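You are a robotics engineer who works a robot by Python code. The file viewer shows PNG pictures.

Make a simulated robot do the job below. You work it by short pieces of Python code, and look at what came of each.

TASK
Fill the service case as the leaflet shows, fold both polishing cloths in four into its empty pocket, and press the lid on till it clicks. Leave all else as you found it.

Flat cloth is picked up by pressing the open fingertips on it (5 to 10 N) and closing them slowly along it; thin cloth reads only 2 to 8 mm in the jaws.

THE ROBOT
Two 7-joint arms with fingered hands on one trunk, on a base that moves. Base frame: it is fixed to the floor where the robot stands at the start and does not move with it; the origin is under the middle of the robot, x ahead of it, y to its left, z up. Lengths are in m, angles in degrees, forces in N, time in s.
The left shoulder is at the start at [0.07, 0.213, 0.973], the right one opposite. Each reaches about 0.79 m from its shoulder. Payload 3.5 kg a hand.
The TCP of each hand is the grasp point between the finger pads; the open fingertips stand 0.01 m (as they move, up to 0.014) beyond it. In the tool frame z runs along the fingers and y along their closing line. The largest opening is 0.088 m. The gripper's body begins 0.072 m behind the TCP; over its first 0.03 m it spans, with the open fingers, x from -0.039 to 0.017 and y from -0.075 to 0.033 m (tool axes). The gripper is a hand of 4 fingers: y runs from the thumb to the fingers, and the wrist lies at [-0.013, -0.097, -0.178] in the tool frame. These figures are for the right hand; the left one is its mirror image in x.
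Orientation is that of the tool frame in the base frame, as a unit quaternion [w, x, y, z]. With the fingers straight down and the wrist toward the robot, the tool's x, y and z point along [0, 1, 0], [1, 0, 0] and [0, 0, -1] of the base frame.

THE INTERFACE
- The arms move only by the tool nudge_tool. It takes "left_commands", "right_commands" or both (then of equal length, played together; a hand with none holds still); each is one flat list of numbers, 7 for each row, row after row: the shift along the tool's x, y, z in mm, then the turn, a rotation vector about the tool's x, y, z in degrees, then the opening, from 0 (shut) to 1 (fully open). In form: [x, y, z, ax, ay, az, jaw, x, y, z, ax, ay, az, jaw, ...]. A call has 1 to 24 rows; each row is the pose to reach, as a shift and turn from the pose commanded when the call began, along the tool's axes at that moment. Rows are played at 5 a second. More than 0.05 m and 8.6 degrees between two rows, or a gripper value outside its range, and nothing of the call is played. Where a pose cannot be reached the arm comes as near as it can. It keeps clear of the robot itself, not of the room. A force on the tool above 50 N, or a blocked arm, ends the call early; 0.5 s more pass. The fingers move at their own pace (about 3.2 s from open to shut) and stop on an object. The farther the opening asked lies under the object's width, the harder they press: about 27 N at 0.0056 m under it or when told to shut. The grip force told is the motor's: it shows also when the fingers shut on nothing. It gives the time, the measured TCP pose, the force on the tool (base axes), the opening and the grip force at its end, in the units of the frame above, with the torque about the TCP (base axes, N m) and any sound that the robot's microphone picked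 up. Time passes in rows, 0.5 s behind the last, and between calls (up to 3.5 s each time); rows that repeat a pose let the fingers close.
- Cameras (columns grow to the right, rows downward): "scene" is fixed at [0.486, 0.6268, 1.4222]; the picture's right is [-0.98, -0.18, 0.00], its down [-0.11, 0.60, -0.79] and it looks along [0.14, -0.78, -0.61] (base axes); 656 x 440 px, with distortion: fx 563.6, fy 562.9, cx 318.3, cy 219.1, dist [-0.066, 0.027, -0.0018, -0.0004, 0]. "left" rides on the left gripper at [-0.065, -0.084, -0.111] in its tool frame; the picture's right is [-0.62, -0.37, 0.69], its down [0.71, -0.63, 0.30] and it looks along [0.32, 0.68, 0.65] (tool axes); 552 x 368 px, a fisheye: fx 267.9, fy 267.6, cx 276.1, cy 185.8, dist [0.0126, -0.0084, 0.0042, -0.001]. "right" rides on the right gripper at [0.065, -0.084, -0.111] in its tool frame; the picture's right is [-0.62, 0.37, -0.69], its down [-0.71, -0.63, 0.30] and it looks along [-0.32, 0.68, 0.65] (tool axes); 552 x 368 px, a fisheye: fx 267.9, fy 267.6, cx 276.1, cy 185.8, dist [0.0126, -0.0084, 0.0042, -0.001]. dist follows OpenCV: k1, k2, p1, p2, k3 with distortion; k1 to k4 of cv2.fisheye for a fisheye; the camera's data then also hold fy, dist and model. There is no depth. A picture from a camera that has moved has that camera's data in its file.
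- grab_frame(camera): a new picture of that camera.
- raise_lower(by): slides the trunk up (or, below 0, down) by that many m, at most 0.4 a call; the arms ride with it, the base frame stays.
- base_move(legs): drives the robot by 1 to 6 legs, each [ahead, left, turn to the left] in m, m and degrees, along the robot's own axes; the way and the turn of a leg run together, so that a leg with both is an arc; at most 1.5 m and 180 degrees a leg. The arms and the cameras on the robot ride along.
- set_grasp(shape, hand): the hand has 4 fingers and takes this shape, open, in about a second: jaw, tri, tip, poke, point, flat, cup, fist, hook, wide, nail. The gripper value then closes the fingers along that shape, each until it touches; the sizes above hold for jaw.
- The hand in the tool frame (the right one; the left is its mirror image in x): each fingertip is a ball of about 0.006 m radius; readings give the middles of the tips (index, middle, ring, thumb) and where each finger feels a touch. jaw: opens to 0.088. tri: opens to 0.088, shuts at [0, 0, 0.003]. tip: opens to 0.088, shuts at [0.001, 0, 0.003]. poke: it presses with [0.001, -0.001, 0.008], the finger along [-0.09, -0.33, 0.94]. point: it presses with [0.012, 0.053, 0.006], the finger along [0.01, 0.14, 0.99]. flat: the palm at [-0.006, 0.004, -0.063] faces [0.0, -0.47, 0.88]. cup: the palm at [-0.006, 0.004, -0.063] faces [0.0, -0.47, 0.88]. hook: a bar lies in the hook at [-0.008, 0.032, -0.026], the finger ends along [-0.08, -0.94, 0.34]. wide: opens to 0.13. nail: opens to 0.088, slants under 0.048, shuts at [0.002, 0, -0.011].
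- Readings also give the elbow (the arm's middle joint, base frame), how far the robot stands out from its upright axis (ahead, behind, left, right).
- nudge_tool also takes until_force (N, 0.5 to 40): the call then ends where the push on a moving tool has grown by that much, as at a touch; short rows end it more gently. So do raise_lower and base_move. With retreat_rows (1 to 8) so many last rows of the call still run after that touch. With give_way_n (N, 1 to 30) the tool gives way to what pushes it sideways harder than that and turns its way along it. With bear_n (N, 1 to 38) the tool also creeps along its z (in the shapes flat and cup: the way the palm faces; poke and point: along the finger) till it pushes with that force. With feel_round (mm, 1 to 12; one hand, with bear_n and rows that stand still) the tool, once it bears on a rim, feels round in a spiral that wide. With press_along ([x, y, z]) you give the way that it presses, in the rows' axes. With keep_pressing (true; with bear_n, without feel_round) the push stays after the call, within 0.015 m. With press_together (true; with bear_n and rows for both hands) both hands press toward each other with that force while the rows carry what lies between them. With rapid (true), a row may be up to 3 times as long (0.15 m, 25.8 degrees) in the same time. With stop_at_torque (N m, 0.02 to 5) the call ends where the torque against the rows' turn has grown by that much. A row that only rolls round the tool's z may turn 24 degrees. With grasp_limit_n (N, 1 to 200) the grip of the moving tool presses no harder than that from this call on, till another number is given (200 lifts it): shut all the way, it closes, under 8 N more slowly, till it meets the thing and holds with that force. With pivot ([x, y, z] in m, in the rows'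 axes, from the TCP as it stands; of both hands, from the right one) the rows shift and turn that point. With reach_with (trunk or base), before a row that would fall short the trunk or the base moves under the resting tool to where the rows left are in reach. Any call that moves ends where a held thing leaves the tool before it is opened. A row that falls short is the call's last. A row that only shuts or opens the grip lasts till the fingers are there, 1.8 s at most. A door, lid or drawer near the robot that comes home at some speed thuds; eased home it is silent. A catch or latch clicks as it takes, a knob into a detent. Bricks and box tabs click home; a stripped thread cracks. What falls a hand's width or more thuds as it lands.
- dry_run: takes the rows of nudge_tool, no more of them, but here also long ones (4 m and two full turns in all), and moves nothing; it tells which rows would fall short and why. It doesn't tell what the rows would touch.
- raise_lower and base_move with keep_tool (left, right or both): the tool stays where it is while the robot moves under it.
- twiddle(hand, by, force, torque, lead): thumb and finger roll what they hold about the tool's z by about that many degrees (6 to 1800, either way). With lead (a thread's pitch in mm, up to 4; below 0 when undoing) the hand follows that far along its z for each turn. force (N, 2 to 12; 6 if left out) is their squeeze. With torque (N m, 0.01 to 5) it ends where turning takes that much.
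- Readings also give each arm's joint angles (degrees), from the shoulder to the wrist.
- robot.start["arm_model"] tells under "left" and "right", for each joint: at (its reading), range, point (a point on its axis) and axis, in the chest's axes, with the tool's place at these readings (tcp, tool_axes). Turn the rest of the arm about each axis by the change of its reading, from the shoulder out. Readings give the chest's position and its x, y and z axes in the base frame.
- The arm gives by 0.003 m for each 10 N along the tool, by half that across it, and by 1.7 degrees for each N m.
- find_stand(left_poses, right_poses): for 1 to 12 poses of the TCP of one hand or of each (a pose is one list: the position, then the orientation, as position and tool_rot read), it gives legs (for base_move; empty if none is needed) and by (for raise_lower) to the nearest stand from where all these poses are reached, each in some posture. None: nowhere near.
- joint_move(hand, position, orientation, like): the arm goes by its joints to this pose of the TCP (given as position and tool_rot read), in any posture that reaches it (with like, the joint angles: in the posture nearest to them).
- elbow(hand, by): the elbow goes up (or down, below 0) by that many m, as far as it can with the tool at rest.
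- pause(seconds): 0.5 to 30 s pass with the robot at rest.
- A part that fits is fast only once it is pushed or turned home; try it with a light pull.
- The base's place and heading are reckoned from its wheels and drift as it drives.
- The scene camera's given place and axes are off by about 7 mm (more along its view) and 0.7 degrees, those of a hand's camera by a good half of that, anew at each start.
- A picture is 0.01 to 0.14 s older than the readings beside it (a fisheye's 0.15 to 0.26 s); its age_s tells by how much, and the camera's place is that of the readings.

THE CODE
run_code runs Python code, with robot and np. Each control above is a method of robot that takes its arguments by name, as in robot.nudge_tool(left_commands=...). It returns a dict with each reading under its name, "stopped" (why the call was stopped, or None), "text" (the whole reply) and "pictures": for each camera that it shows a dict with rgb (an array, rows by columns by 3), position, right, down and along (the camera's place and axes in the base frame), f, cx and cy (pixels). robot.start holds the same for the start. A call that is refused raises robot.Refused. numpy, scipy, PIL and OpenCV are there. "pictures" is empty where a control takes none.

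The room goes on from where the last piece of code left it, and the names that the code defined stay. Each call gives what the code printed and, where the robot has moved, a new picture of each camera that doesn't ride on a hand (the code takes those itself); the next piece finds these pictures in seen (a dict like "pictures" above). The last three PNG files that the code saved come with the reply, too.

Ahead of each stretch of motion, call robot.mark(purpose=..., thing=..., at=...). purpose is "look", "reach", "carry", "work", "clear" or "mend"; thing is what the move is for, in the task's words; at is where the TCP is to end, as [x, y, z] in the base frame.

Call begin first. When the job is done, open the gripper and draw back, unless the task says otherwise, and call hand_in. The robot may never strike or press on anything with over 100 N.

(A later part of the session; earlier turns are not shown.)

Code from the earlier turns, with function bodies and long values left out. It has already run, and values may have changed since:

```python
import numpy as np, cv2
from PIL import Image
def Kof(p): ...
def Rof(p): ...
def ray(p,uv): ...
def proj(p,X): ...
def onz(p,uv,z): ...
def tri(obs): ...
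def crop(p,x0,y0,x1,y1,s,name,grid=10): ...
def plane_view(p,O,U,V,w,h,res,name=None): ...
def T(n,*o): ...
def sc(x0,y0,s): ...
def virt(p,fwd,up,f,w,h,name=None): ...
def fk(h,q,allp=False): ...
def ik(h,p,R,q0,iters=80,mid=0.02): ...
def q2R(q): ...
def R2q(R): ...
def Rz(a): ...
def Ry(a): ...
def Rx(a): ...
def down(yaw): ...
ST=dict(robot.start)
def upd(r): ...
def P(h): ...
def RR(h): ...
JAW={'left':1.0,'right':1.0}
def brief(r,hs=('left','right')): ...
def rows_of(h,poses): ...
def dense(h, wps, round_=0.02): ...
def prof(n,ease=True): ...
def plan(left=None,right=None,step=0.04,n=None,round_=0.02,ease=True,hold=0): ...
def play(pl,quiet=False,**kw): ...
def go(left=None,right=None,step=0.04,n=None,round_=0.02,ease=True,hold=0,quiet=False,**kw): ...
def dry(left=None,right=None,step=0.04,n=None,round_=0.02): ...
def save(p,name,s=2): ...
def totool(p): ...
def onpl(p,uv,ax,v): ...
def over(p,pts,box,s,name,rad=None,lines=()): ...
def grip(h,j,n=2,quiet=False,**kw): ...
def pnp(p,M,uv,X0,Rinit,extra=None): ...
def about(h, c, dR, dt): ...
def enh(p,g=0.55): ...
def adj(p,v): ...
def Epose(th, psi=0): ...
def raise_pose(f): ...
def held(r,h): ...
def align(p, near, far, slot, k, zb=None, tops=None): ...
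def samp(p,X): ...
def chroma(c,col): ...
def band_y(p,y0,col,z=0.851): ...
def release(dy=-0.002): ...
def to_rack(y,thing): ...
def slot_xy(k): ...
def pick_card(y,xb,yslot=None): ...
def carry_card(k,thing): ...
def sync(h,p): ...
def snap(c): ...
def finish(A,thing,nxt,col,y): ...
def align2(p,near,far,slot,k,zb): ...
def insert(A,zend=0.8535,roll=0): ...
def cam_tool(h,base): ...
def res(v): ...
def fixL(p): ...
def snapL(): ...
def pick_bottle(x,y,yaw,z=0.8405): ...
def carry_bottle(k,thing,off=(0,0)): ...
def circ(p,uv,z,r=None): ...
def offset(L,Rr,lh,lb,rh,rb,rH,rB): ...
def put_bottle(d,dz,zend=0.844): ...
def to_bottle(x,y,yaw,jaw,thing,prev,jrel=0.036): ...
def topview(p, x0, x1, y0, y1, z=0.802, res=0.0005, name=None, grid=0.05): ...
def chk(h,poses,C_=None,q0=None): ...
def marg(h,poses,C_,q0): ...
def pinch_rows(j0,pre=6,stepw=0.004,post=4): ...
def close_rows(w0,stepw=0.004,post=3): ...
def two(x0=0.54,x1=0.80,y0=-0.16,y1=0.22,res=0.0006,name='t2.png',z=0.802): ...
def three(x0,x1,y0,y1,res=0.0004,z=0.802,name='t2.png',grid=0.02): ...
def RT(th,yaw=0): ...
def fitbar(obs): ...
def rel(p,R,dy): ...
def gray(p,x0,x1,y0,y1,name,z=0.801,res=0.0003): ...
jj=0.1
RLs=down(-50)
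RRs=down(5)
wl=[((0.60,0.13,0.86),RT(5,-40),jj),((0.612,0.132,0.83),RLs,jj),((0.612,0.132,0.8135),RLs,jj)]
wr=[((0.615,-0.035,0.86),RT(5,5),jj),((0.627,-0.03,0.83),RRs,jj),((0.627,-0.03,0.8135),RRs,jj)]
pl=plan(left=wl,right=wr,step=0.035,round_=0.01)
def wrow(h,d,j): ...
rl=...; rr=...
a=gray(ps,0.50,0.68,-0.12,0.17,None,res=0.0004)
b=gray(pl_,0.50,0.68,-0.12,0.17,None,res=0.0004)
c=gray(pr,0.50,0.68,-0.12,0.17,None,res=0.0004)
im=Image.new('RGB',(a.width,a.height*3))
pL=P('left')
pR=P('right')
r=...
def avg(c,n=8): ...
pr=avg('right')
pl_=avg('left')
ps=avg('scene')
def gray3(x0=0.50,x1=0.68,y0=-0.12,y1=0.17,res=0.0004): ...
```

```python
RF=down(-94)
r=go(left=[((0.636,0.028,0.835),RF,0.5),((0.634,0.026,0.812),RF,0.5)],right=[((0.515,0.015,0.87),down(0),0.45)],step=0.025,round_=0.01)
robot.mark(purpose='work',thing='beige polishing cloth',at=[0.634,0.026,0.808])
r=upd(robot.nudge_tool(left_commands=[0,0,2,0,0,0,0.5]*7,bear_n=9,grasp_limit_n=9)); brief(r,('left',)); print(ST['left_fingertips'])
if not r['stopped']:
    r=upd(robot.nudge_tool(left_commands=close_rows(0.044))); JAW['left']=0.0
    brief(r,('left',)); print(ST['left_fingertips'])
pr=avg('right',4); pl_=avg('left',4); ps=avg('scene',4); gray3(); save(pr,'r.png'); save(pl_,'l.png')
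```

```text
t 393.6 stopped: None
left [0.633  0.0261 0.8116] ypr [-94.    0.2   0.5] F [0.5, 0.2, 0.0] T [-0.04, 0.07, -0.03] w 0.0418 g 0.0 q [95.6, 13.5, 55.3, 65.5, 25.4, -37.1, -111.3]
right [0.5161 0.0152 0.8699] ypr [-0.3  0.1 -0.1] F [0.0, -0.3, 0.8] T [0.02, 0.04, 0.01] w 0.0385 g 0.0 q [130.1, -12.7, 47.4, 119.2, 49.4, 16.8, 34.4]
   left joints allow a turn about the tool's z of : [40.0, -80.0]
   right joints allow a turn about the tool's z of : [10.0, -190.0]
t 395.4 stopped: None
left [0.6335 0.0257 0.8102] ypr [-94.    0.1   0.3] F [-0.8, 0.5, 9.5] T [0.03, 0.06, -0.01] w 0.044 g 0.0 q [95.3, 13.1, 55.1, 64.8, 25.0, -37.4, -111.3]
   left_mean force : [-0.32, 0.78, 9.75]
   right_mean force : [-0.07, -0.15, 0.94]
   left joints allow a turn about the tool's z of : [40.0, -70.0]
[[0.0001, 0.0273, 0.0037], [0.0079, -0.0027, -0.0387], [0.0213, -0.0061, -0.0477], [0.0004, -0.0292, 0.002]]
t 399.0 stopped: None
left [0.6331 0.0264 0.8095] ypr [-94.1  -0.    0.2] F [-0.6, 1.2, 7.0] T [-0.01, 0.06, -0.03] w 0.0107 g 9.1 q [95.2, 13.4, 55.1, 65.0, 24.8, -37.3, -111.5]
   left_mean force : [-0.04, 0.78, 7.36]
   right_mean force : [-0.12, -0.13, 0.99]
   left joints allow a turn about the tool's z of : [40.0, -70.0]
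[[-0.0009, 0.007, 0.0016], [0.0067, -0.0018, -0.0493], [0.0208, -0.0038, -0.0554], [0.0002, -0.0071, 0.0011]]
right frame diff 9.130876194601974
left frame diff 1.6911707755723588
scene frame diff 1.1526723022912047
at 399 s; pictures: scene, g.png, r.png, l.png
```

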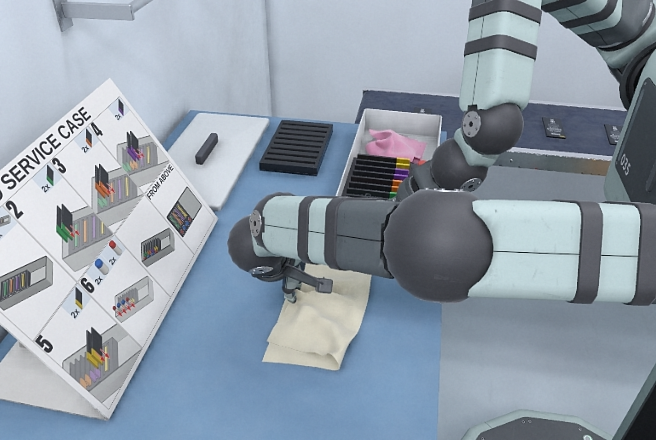

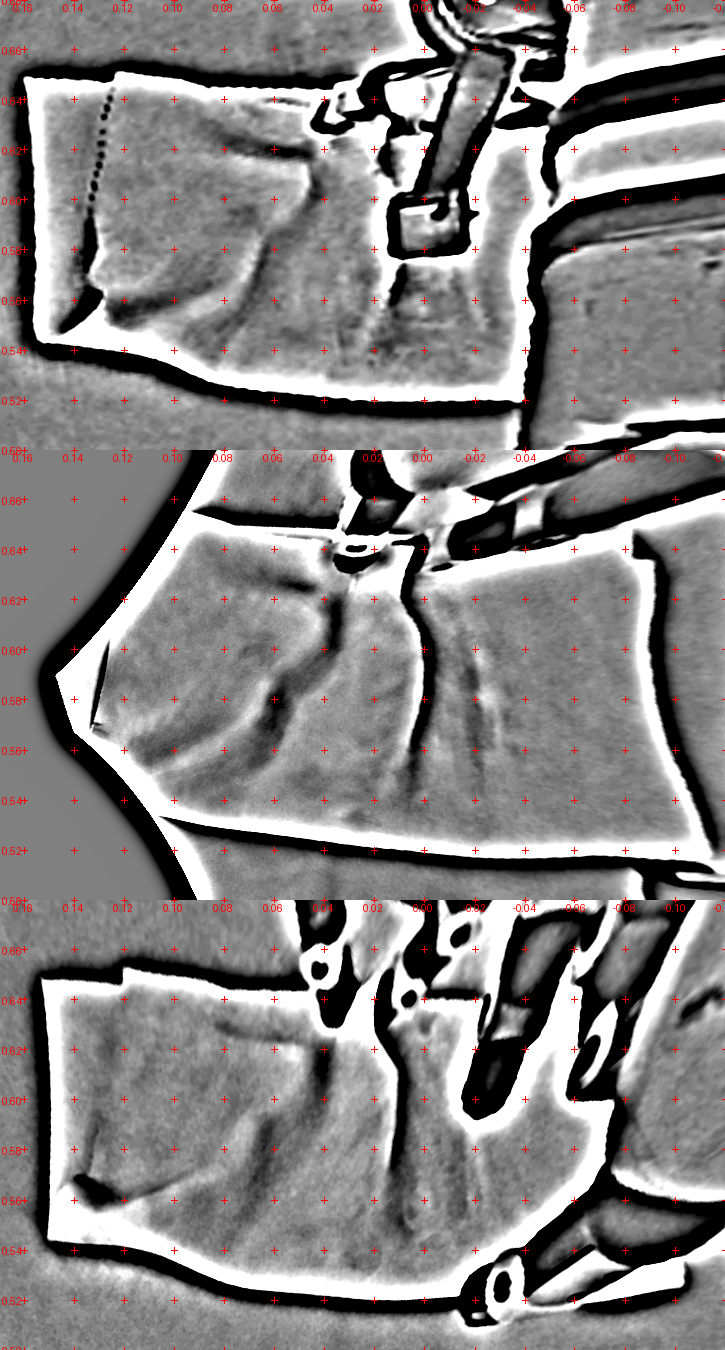

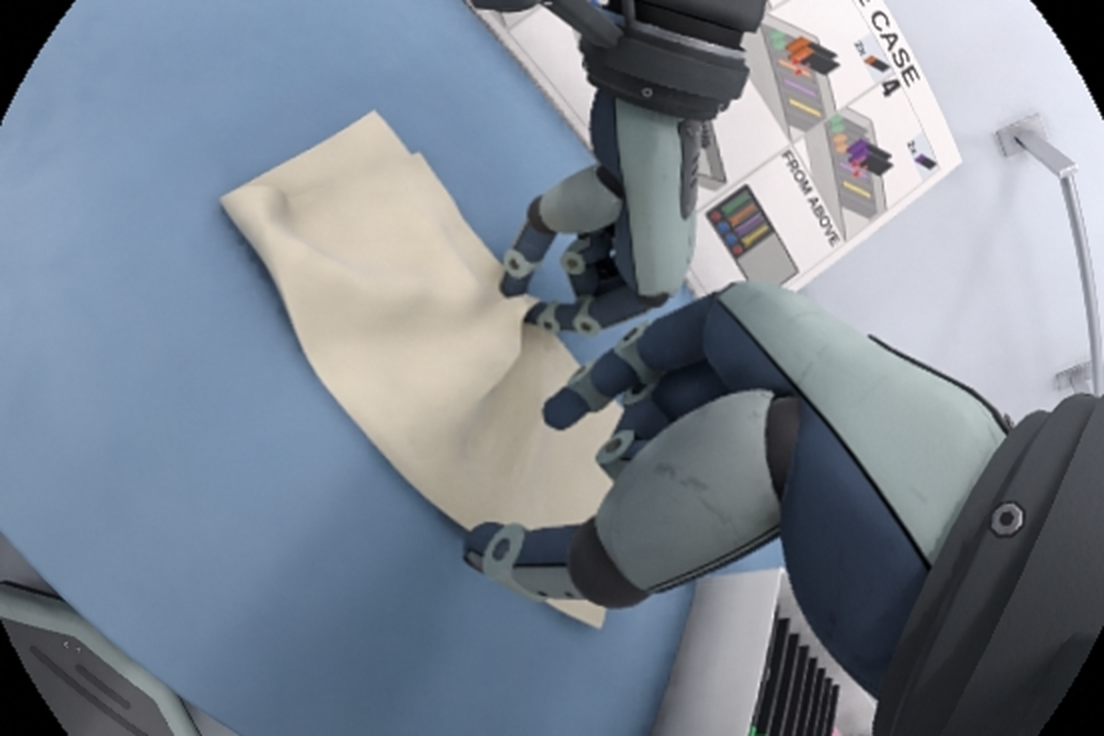

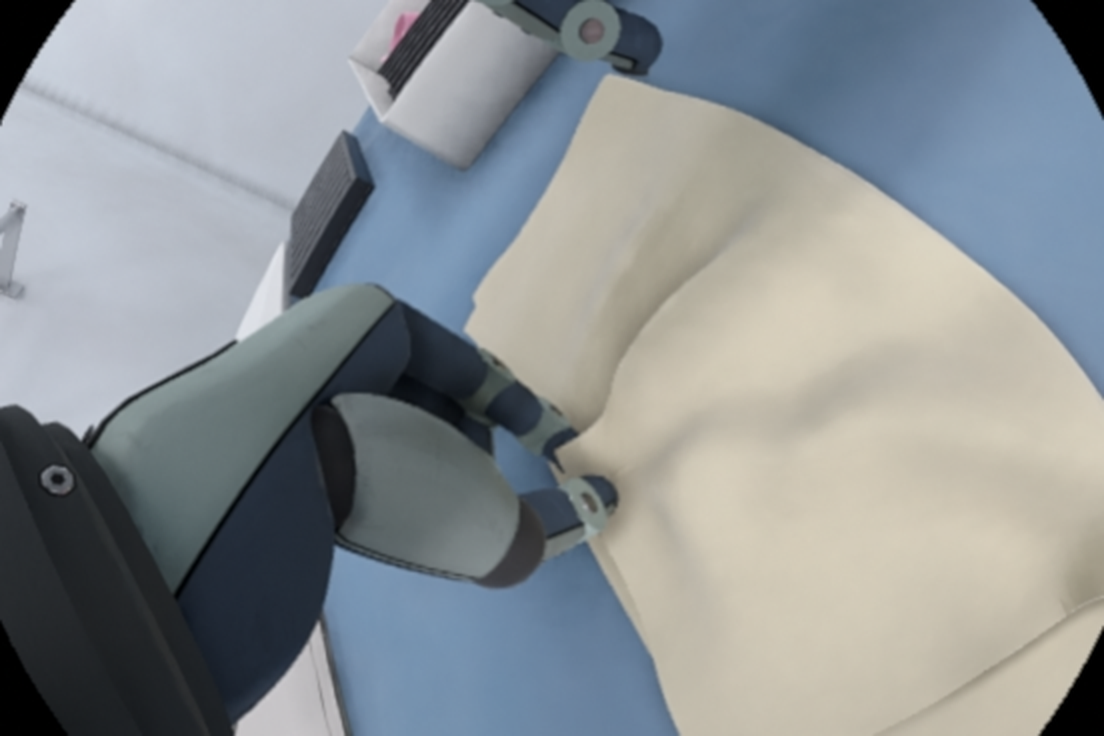

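```python
robot.mark(purpose='mend',thing='beige polishing cloth',at=[0.614,0.026,0.81])
# commanded pose lies about 3 mm under the measured one
def wr_(h,d,j): return wrow(h,d,j)
rows=wrow('left',[0,0,0.005],0)+wrow('left',[-0.004,0,0.008],0)+wrow('left',[-0.011,0.0005,0.008],0)+wrow('left',[-0.018,0.001,0.007],0)+wrow('left',[-0.019,0.001,0.003],0)+wrow('left',[-0.019,0.001,0.0015],0)*2
for w in np.arange(0.016,0.0481,0.004): rows+=wrow('left',[-0.019,0.001,0.0015],w/0.088)
rows+=wrow('left',[-0.019,0.001,0.0015],0.048/0.088)*2
r=upd(robot.nudge_tool(left_commands=rows)); JAW['left']=0.048/0.088; brief(r,('left',))
pr=avg('right',4); pl_=avg('left',4); ps=avg('scene',4); gray3(); save(pr,'r.png'); save(pl_,'l.png')
```

```text
t 405.0 stopped: None
left [0.6144 0.0278 0.8097] ypr [-94.1  -0.    0.3] F [0.8, 1.5, 4.8] T [0.06, 0.05, -0.03] w 0.0359 g 3.5 q [96.6, 16.4, 55.4, 72.5, 24.5, -33.0, -110.3]
   left_mean force : [0.3, 0.49, 4.86]
   right_mean force : [-0.16, -0.01, 0.89]
   left joints allow a turn about the tool's z of : [60.0, -70.0]
right frame diff 1.770217982041588
left frame diff 4.798714490128124
scene frame diff 1.151262241315595
at 405 s; pictures: scene, g.png, r.png, l.png
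```

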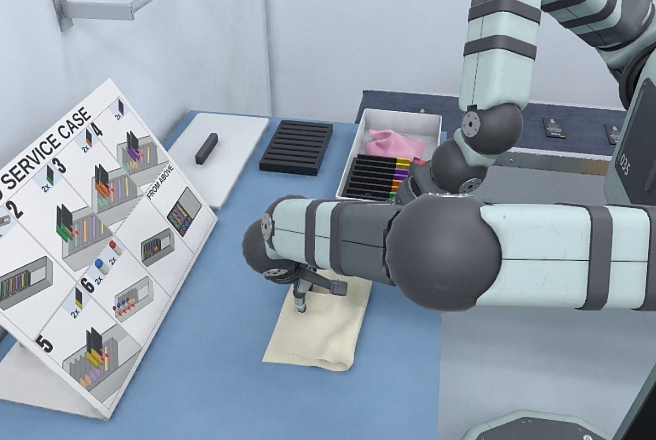

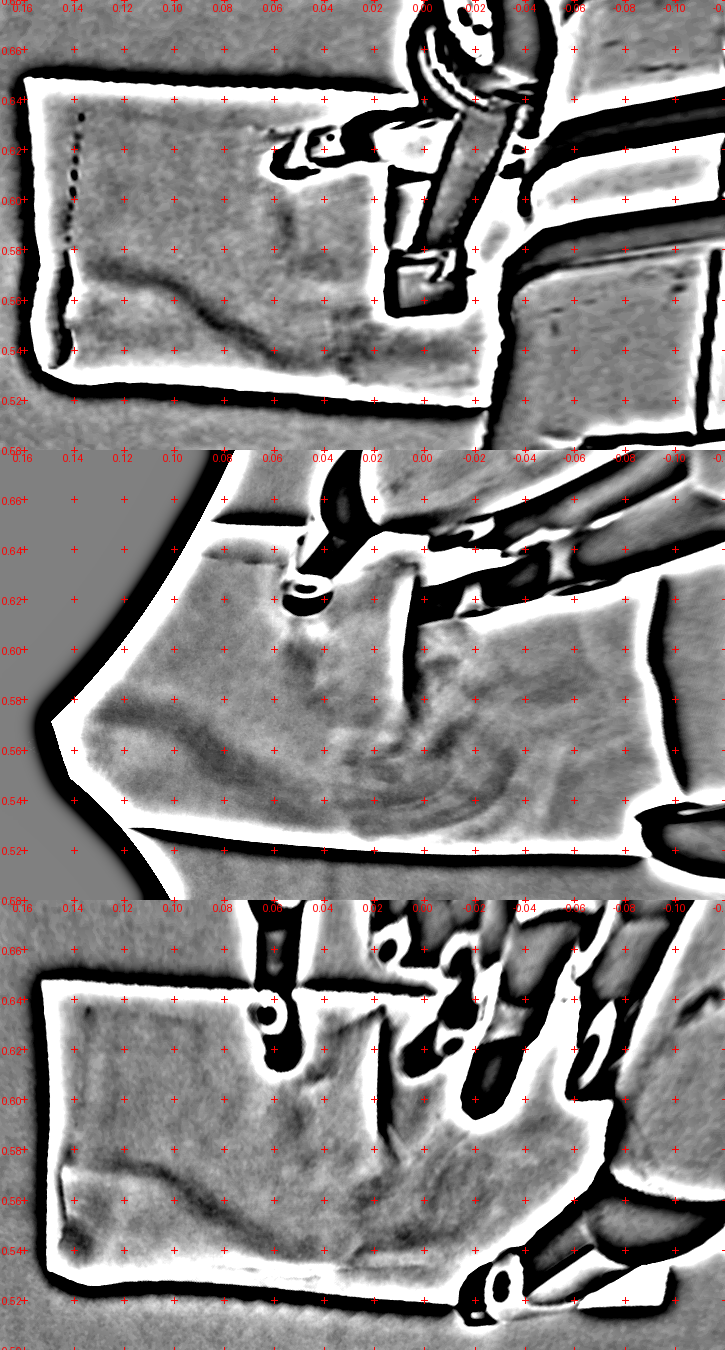

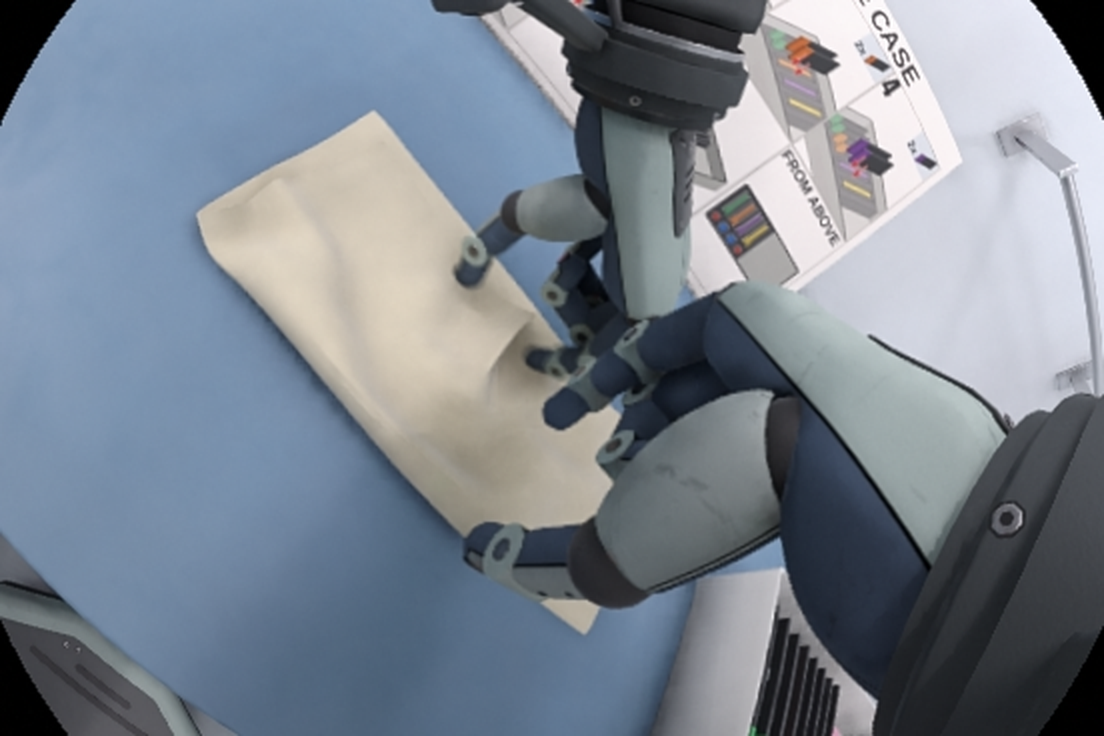

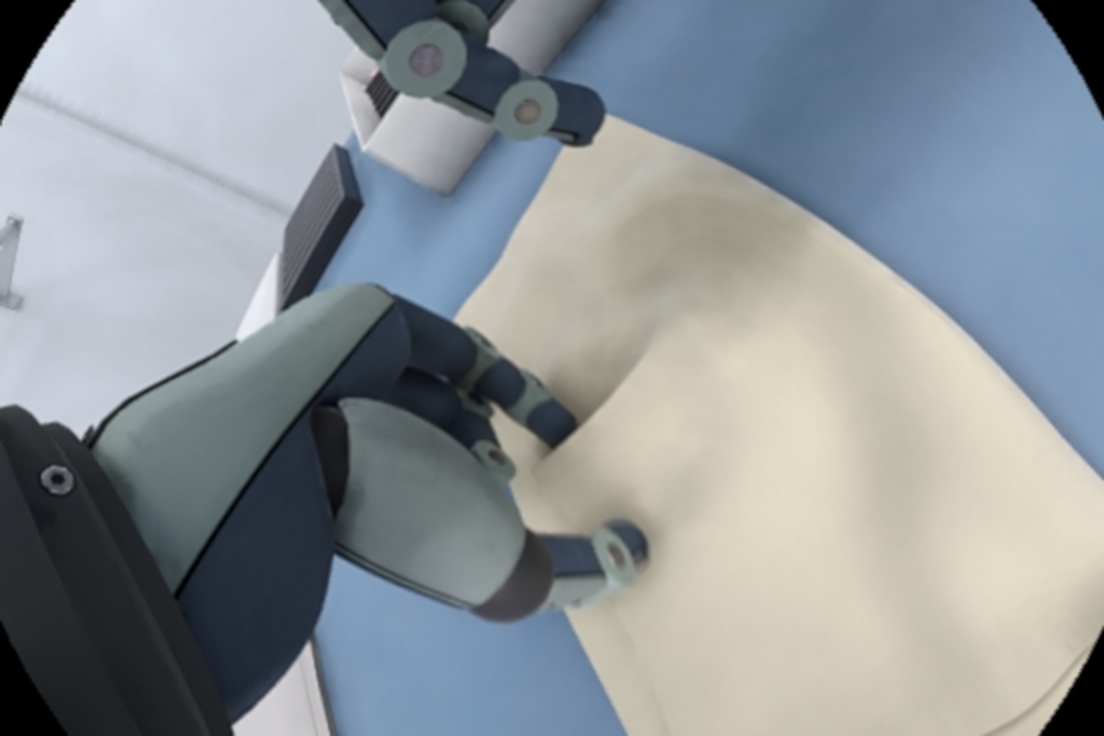

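```python
robot.mark(purpose='reach',thing='beige polishing cloth',at=[0.64,0.026,0.81])
pL=P('left')
r=go(left=[(pL+[0,0,0.016],None,0.41),((0.641,0.026,0.826),RF,0.38)],right=[((0.523,0.026,0.845),down(-3),0.42)],n=6,round_=0.006)
pr=avg('right',4); pl_=avg('left',4); ps=avg('scene',4); gray3(0.49,0.68,-0.06,0.12,res=0.0003); save(pr,'r.png'); save(pl_,'l.png')
```

```text
t 406.8 stopped: None
left [0.6387 0.0255 0.8233] ypr [-94.1   0.1  -0.2] F [0.4, 0.2, -0.1] T [-0.04, 0.05, -0.02] w 0.0348 g 0.0 q [96.8, 13.2, 54.9, 64.6, 24.6, -39.1, -110.4]
right [0.5242 0.0266 0.8456] ypr [-3.  -0.3  0.3] F [0.0, -0.1, 0.9] T [0.0, 0.05, 0.0] w 0.0377 g 0.0 q [122.9, -14.2, 48.2, 113.5, 54.4, 18.6, 35.6]
   left joints allow a turn about the tool's z of : [40.0, -130.0]
   right joints allow a turn about the tool's z of : [20.0, -190.0]
right frame diff 11.916139925960932
left frame diff 9.146525808653644
scene frame diff 1.1532439486326682
at 407 s; pictures: scene, g.png, r.png, l.png
```

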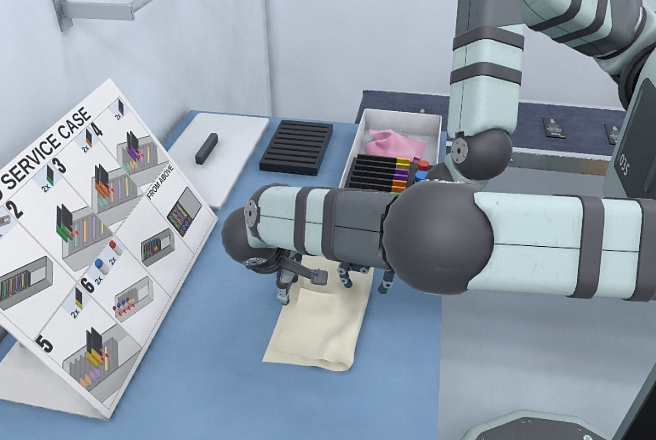

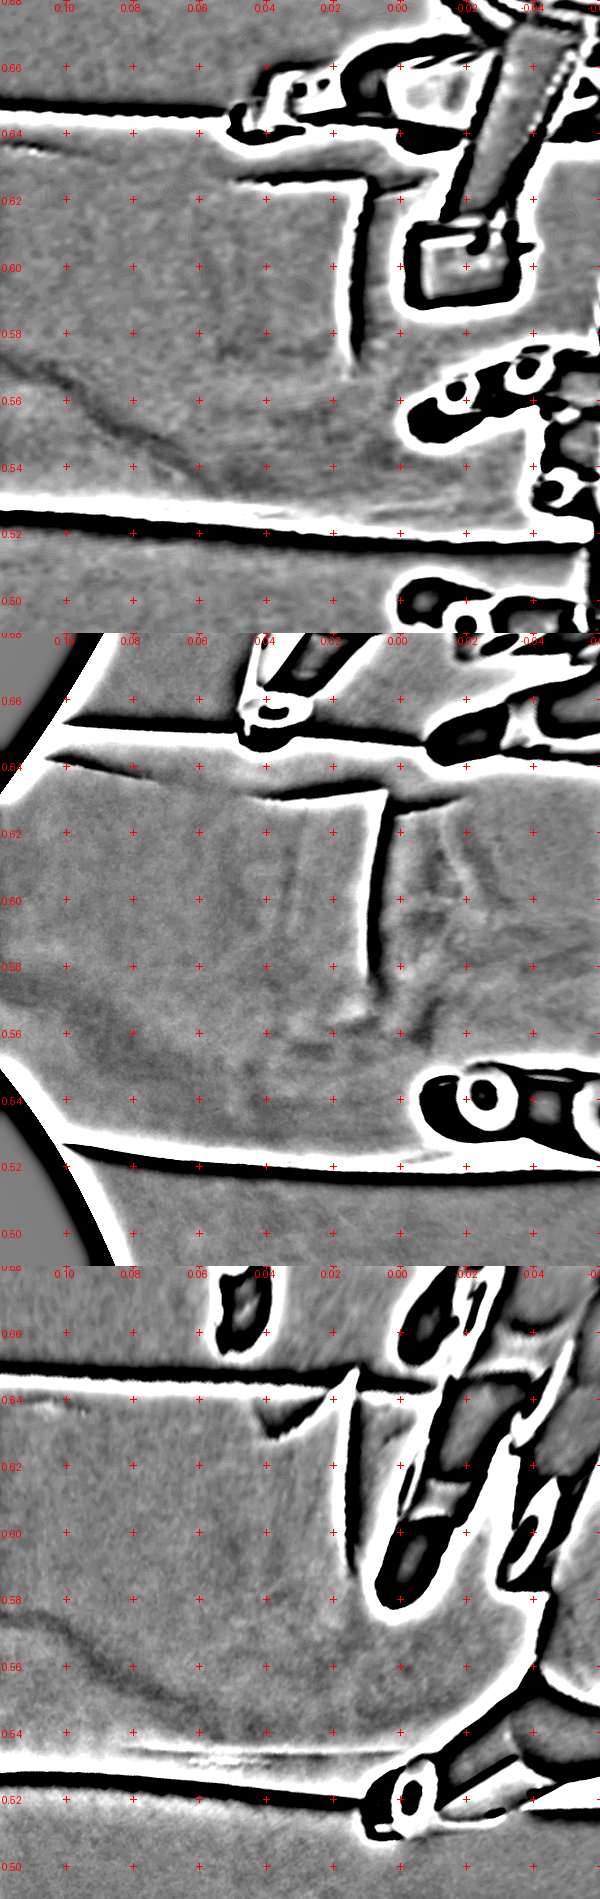

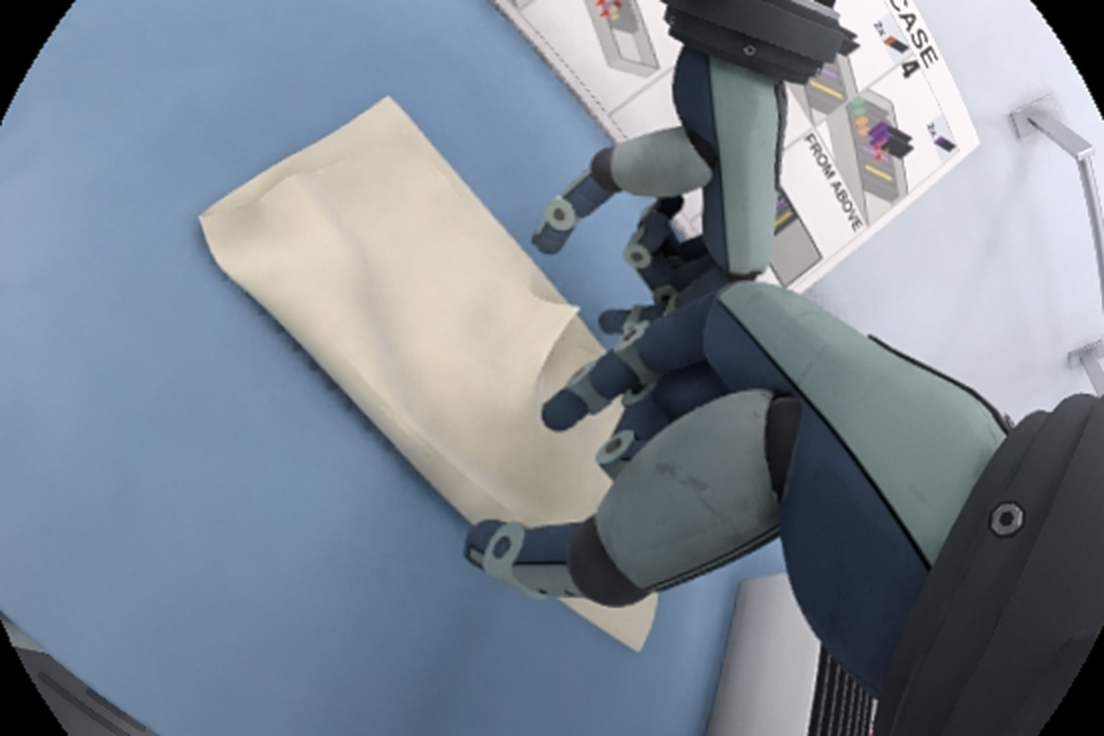

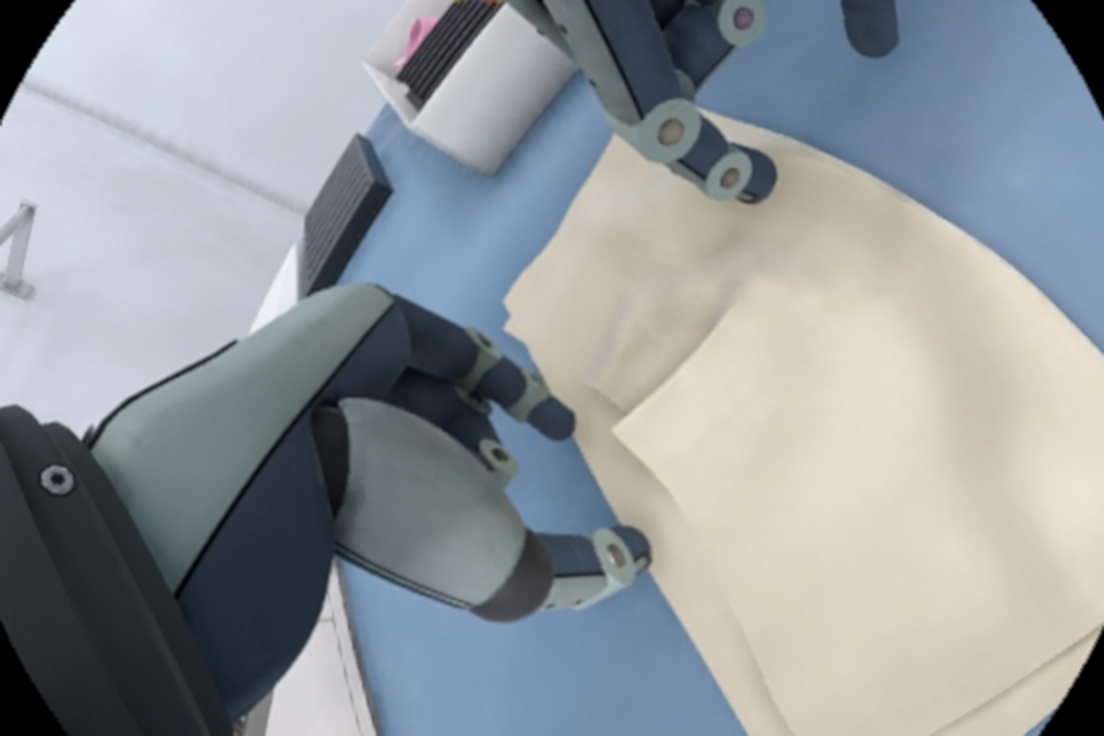

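```python
robot.mark(purpose='work',thing='beige polishing cloth',at=[0.64,0.026,0.81])
jl=0.032/0.088; jr=0.030/0.088
r=go(left=[((0.640,0.026,0.8115),RF,jl)],right=[((0.526,0.029,0.83),down(-4),jr),((0.526,0.029,0.8125),down(-4),jr)],n=5,round_=0.003)
r=upd(robot.nudge_tool(left_commands=[0,0,1,0,0,0,jl]*6,right_commands=[0,0,1,0,0,0,jr]*6,bear_n=6.5,grasp_limit_n=8.5)); brief(r); print(ST['left_fingertips'],ST['right_fingertips'])
if not r['stopped']:
    rl=close_rows(0.032,post=4); n=len(rl)//7
    rr=[]; ws=[0.026,0.022,0.018,0.014]+[0]*(n-4); sh=[2,4,6,8,11,13.5,14,14,14]
    for w,s in zip(ws,sh): rr+=[0,s,0,0,0,0,w/0.088]
    r=upd(robot.nudge_tool(left_commands=rl,right_commands=rr)); JAW['left']=JAW['right']=0.0
    brief(r); print(ST['left_fingertips'],ST['right_fingertips'])
pr=snap('right'); pl_=snapL(); ps=snap('scene'); save(pr,'r.png'); save(pl_,'l.png'); crop(ps,240,230,410,390,5,'s.png')
```

```text
t 408.3 stopped: None
left [0.6388 0.025  0.8114] ypr [-94.1   0.2   0.2] F [0.5, 0.2, 0.0] T [-0.03, 0.06, -0.03] w 0.0329 g 0.1 q [95.4, 12.3, 54.2, 63.1, 24.0, -38.9, -110.8]
right [0.526  0.0294 0.8122] ypr [-3.9  0.2  0.1] F [-0.1, -0.1, 1.0] T [0.0, 0.05, 0.0] w 0.0318 g 0.0 q [113.6, -13.7, 48.7, 108.6, 58.8, 22.9, 33.5]
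   left joints allow a turn about the tool's z of : [40.0, -130.0]
   right joints allow a turn about the tool's z of : [30.0, -180.0]
t 410.0 stopped: None
left [0.6392 0.0246 0.81  ] ypr [-94.2   0.1   0.2] F [-1.3, 1.2, 7.1] T [0.03, 0.05, -0.04] w 0.0326 g 0.2 q [94.9, 11.8, 53.9, 62.0, 23.7, -39.4, -110.9]
right [0.527  0.0297 0.8104] ypr [-3.9 -0.3  0.2] F [0.1, 1.1, 6.4] T [0.01, -0.1, 0.02] w 0.0289 g 0.1 q [113.1, -13.9, 48.2, 108.0, 58.5, 23.4, 33.4]
   left_mean force : [-0.72, 1.22, 6.64]
   right_mean force : [-0.01, 0.16, 5.46]
   left joints allow a turn about the tool's z of : [40.0, -130.0]
   right joints allow a turn about the tool's z of : [30.0, -180.0]
[[0.0004, 0.0225, 0.002], [0.0069, -0.0033, -0.0403], [0.0208, -0.0056, -0.0469], [-0.0001, -0.0225, 0.0023]] [[0.0, 0.0201, 0.0045], [-0.007, -0.0028, -0.0393], [-0.0209, -0.0055, -0.047], [-0.0005, -0.0223, 0.0016]]
t 412.3 stopped: stopped in row 8 (left hand): the held thing left the tool; the commanded pose is now the measured one
left [0.6389 0.0244 0.8097] ypr [-94.2   0.2   0.1] F [0.2, -0.3, 2.3] T [-0.02, 0.04, -0.01] w 0.0022 g 2.2 q [95.0, 12.0, 54.0, 62.5, 23.6, -39.1, -110.8]
right [0.5383 0.0288 0.8085] ypr [-3.9  0.2  0.2] F [-1.1, 0.4, 3.4] T [0.01, 0.05, -0.01] w 0.0115 g 8.7 q [112.7, -13.1, 47.4, 105.8, 56.8, 22.5, 30.4]
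   right_touch : [None, None, None, [0.004, -0.0095, 0.0089]]
   left joints allow a turn about the tool's z of : [40.0, -120.0]
   right joints allow a turn about the tool's z of : [30.0, -170.0]
   stopped in row 8 (left hand) : the held thing left the tool; the commanded pose is now the measured one
[[-0.0017, 0.0018, 0.0032], [0.008, -0.0031, -0.0399], [0.021, -0.0068, -0.0458], [0.0001, -0.0115, 0.0025]] [[0.0024, 0.0042, 0.0012], [-0.0068, -0.0026, -0.0487], [-0.0207, -0.0051, -0.0538], [0.0006, -0.0078, 0.0008]]
at 412 s; pictures: scene, r.png, l.png, s.png
```

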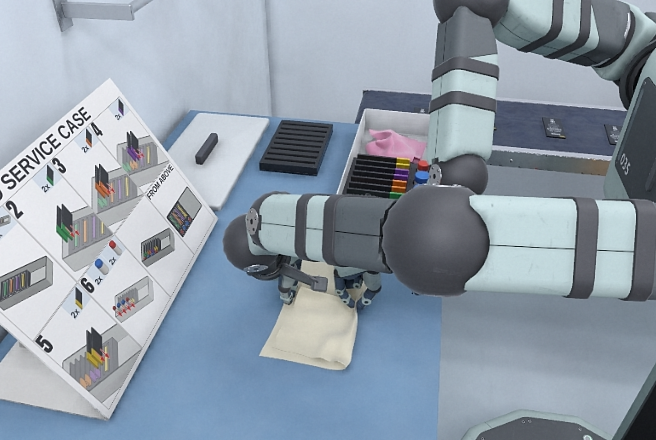

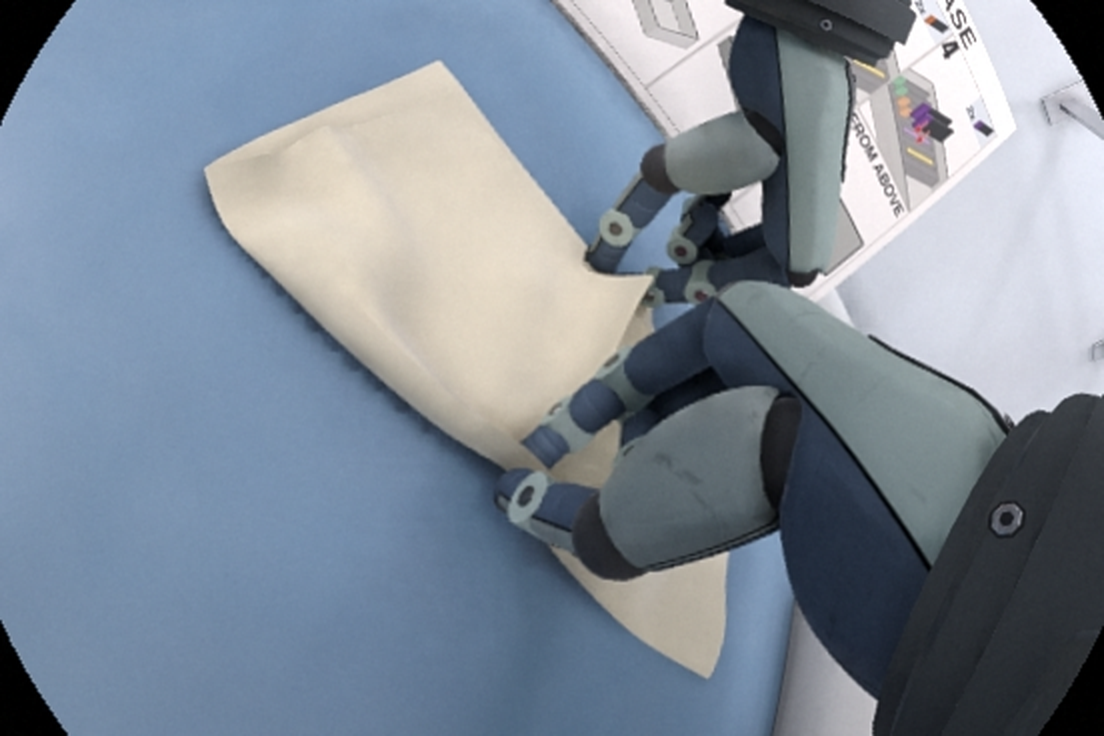

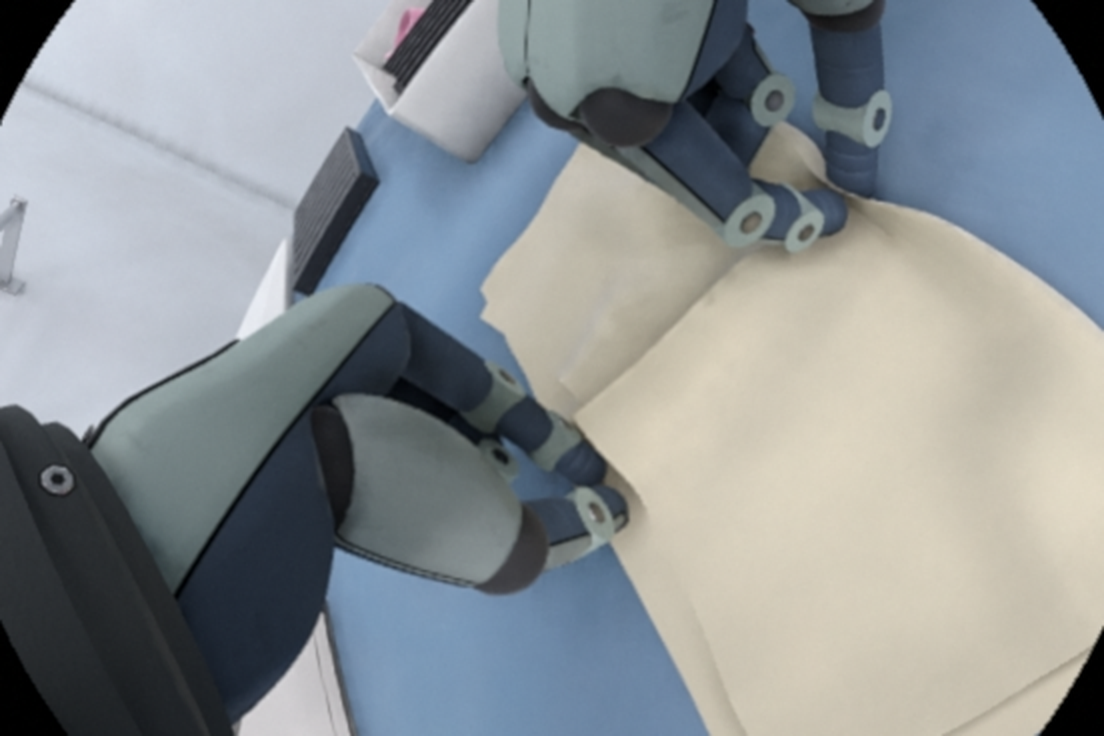

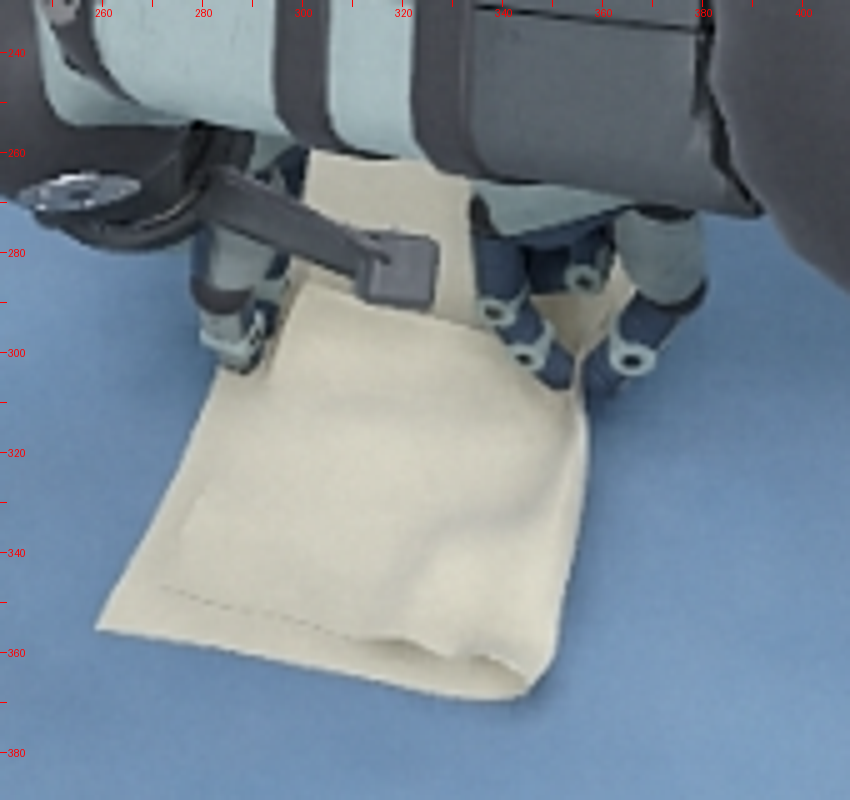

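```python
pr=avg('right',4); pl_=avg('left',4); ps=avg('scene',4)
def con(p,box,s,lo=140,k=3.0):
    im=np.array(crop(p,*box,s,None)).astype(float); return Image.fromarray(np.clip((im-lo)*k,0,255).astype(np.uint8))
con(pl_,(235,130,345,290),6,120,2.4).save('l.png'); con(pr,(270,100,360,190),9,100,2.0).save('r.png'); gray3(0.50,0.68,-0.12,0.17,res=0.0004)
```

```text
right frame diff 7.226019349926486
left frame diff 3.5864133716656164
scene frame diff 1.1511109571322986
at 412 s; pictures: l.png, r.png, g.png
```

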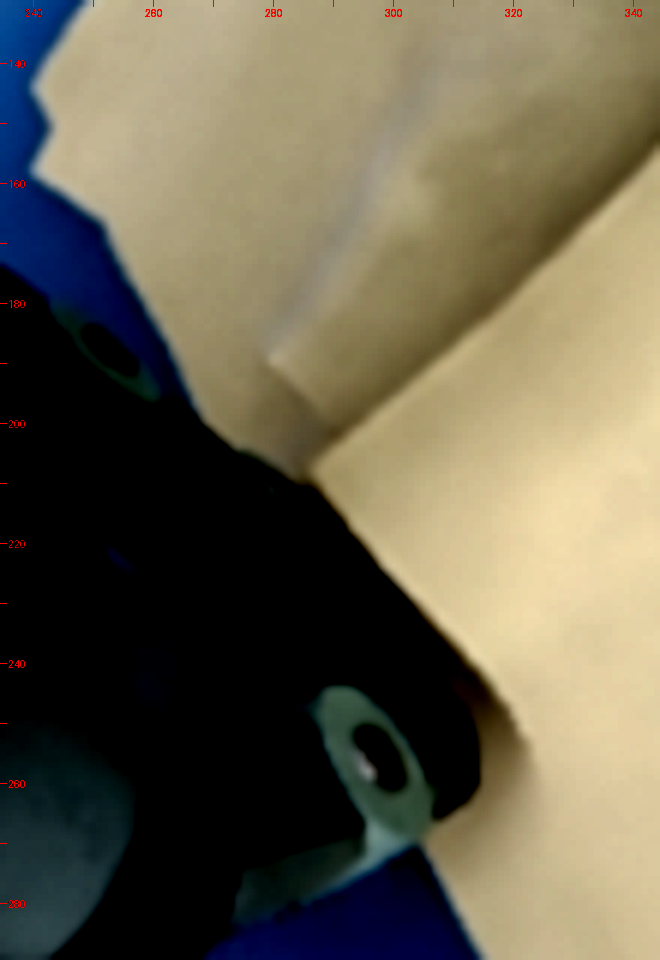

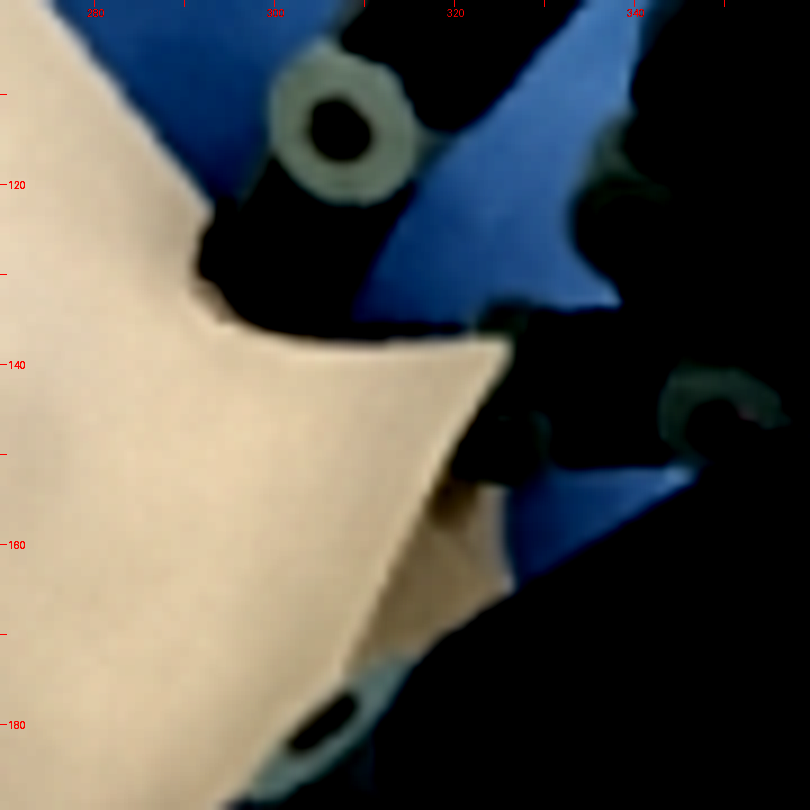

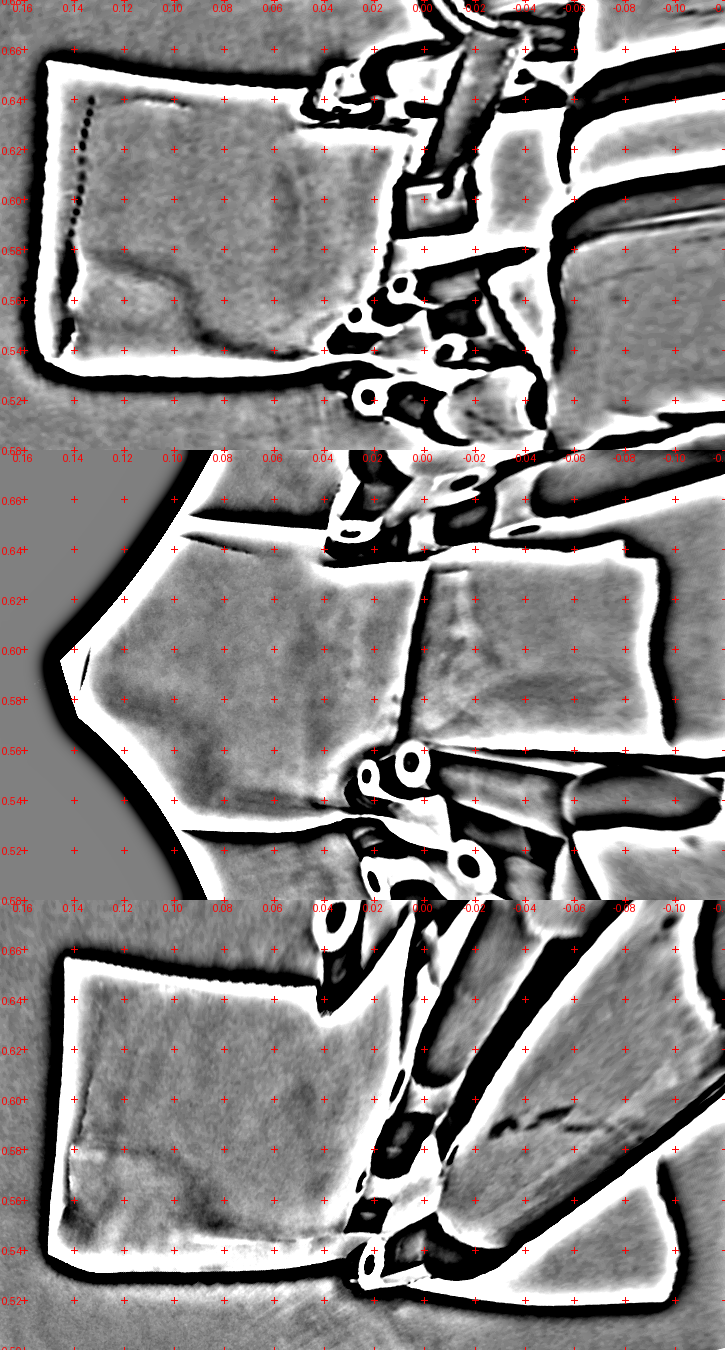

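```python
robot.mark(purpose='mend',thing='beige polishing cloth',at=[0.64,0.024,0.81])
pL=P('left'); RF2=Rx(1.2)@down(-96); jl=0.5
pl=[(pL+[0,0,0.005],RF,0.0),(pL+[0.001,0,0.008],RF2,jl)]+[(np.array([0.6405,0.024,0.818]),RF2,jl)]*6+[(np.array([0.6405,0.024,0.8115]),RF2,jl)]
r=play({'left':pl})
r=upd(robot.nudge_tool(left_commands=[0,0,2,0,0,0,jl]*7,bear_n=9.5,grasp_limit_n=9)); brief(r,('left',)); print(ST['left_fingertips'])
if not r['stopped']:
    r=upd(robot.nudge_tool(left_commands=close_rows(0.044))); JAW['left']=0.0
    brief(r,('left',)); print(ST['left_fingertips'])
pr=snap('right'); pl_=snapL(); ps=snap('scene'); save(pr,'r.png'); save(pl_,'l.png'); crop(ps,240,230,410,390,5,'s.png')
```

```text
t 414.5 stopped: None
left [0.6397 0.0242 0.8104] ypr [-95.8   0.1   1. ] F [0.4, 0.4, 0.7] T [-0.08, 0.06, -0.02] w 0.0422 g 0.1 q [95.5, 10.6, 52.7, 61.0, 23.7, -41.0, -111.5]
   right_touch : [None, None, None, [0.0039, -0.0105, 0.0095]]
   left joints allow a turn about the tool's z of : [30.0, -120.0]
t 416.3 stopped: None
left [0.6392 0.0241 0.8099] ypr [-96.    0.1   0.5] F [-1.4, 2.5, 8.8] T [-0.29, 0.1, -0.08] w 0.0429 g 0.1 q [95.1, 10.6, 52.7, 60.6, 23.1, -41.3, -111.6]
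   left_mean force : [-1.41, 1.89, 10.16]
   left_touch : [[-0.0019, 0.0302, 0.0101], None, None, None]
   right_mean force : [-1.29, -0.01, 2.73]
   left joints allow a turn about the tool's z of : [30.0, -120.0]
[[0.0001, 0.0277, 0.0025], [0.008, -0.0031, -0.0399], [0.0203, -0.0062, -0.0473], [-0.0003, -0.0283, 0.0017]]
t 419.1 stopped: None
left [0.6399 0.0215 0.8078] ypr [-96.   -0.1   1. ] F [0.0, -1.9, 5.7] T [-0.08, 0.06, -0.01] w 0.0122 g 9.1 q [95.1, 10.1, 52.5, 60.4, 23.2, -41.0, -111.5]
   left_mean force : [-0.19, -0.89, 7.27]
   right_mean force : [-1.08, 0.11, 2.58]
   left joints allow a turn about the tool's z of : [30.0, -120.0]
[[-0.0021, 0.0055, 0.001], [0.0077, -0.002, -0.049], [0.0212, -0.0022, -0.0546], [-0.001, -0.0028, -0.0011]]
at 419 s; pictures: scene, r.png, l.png, s.png
```

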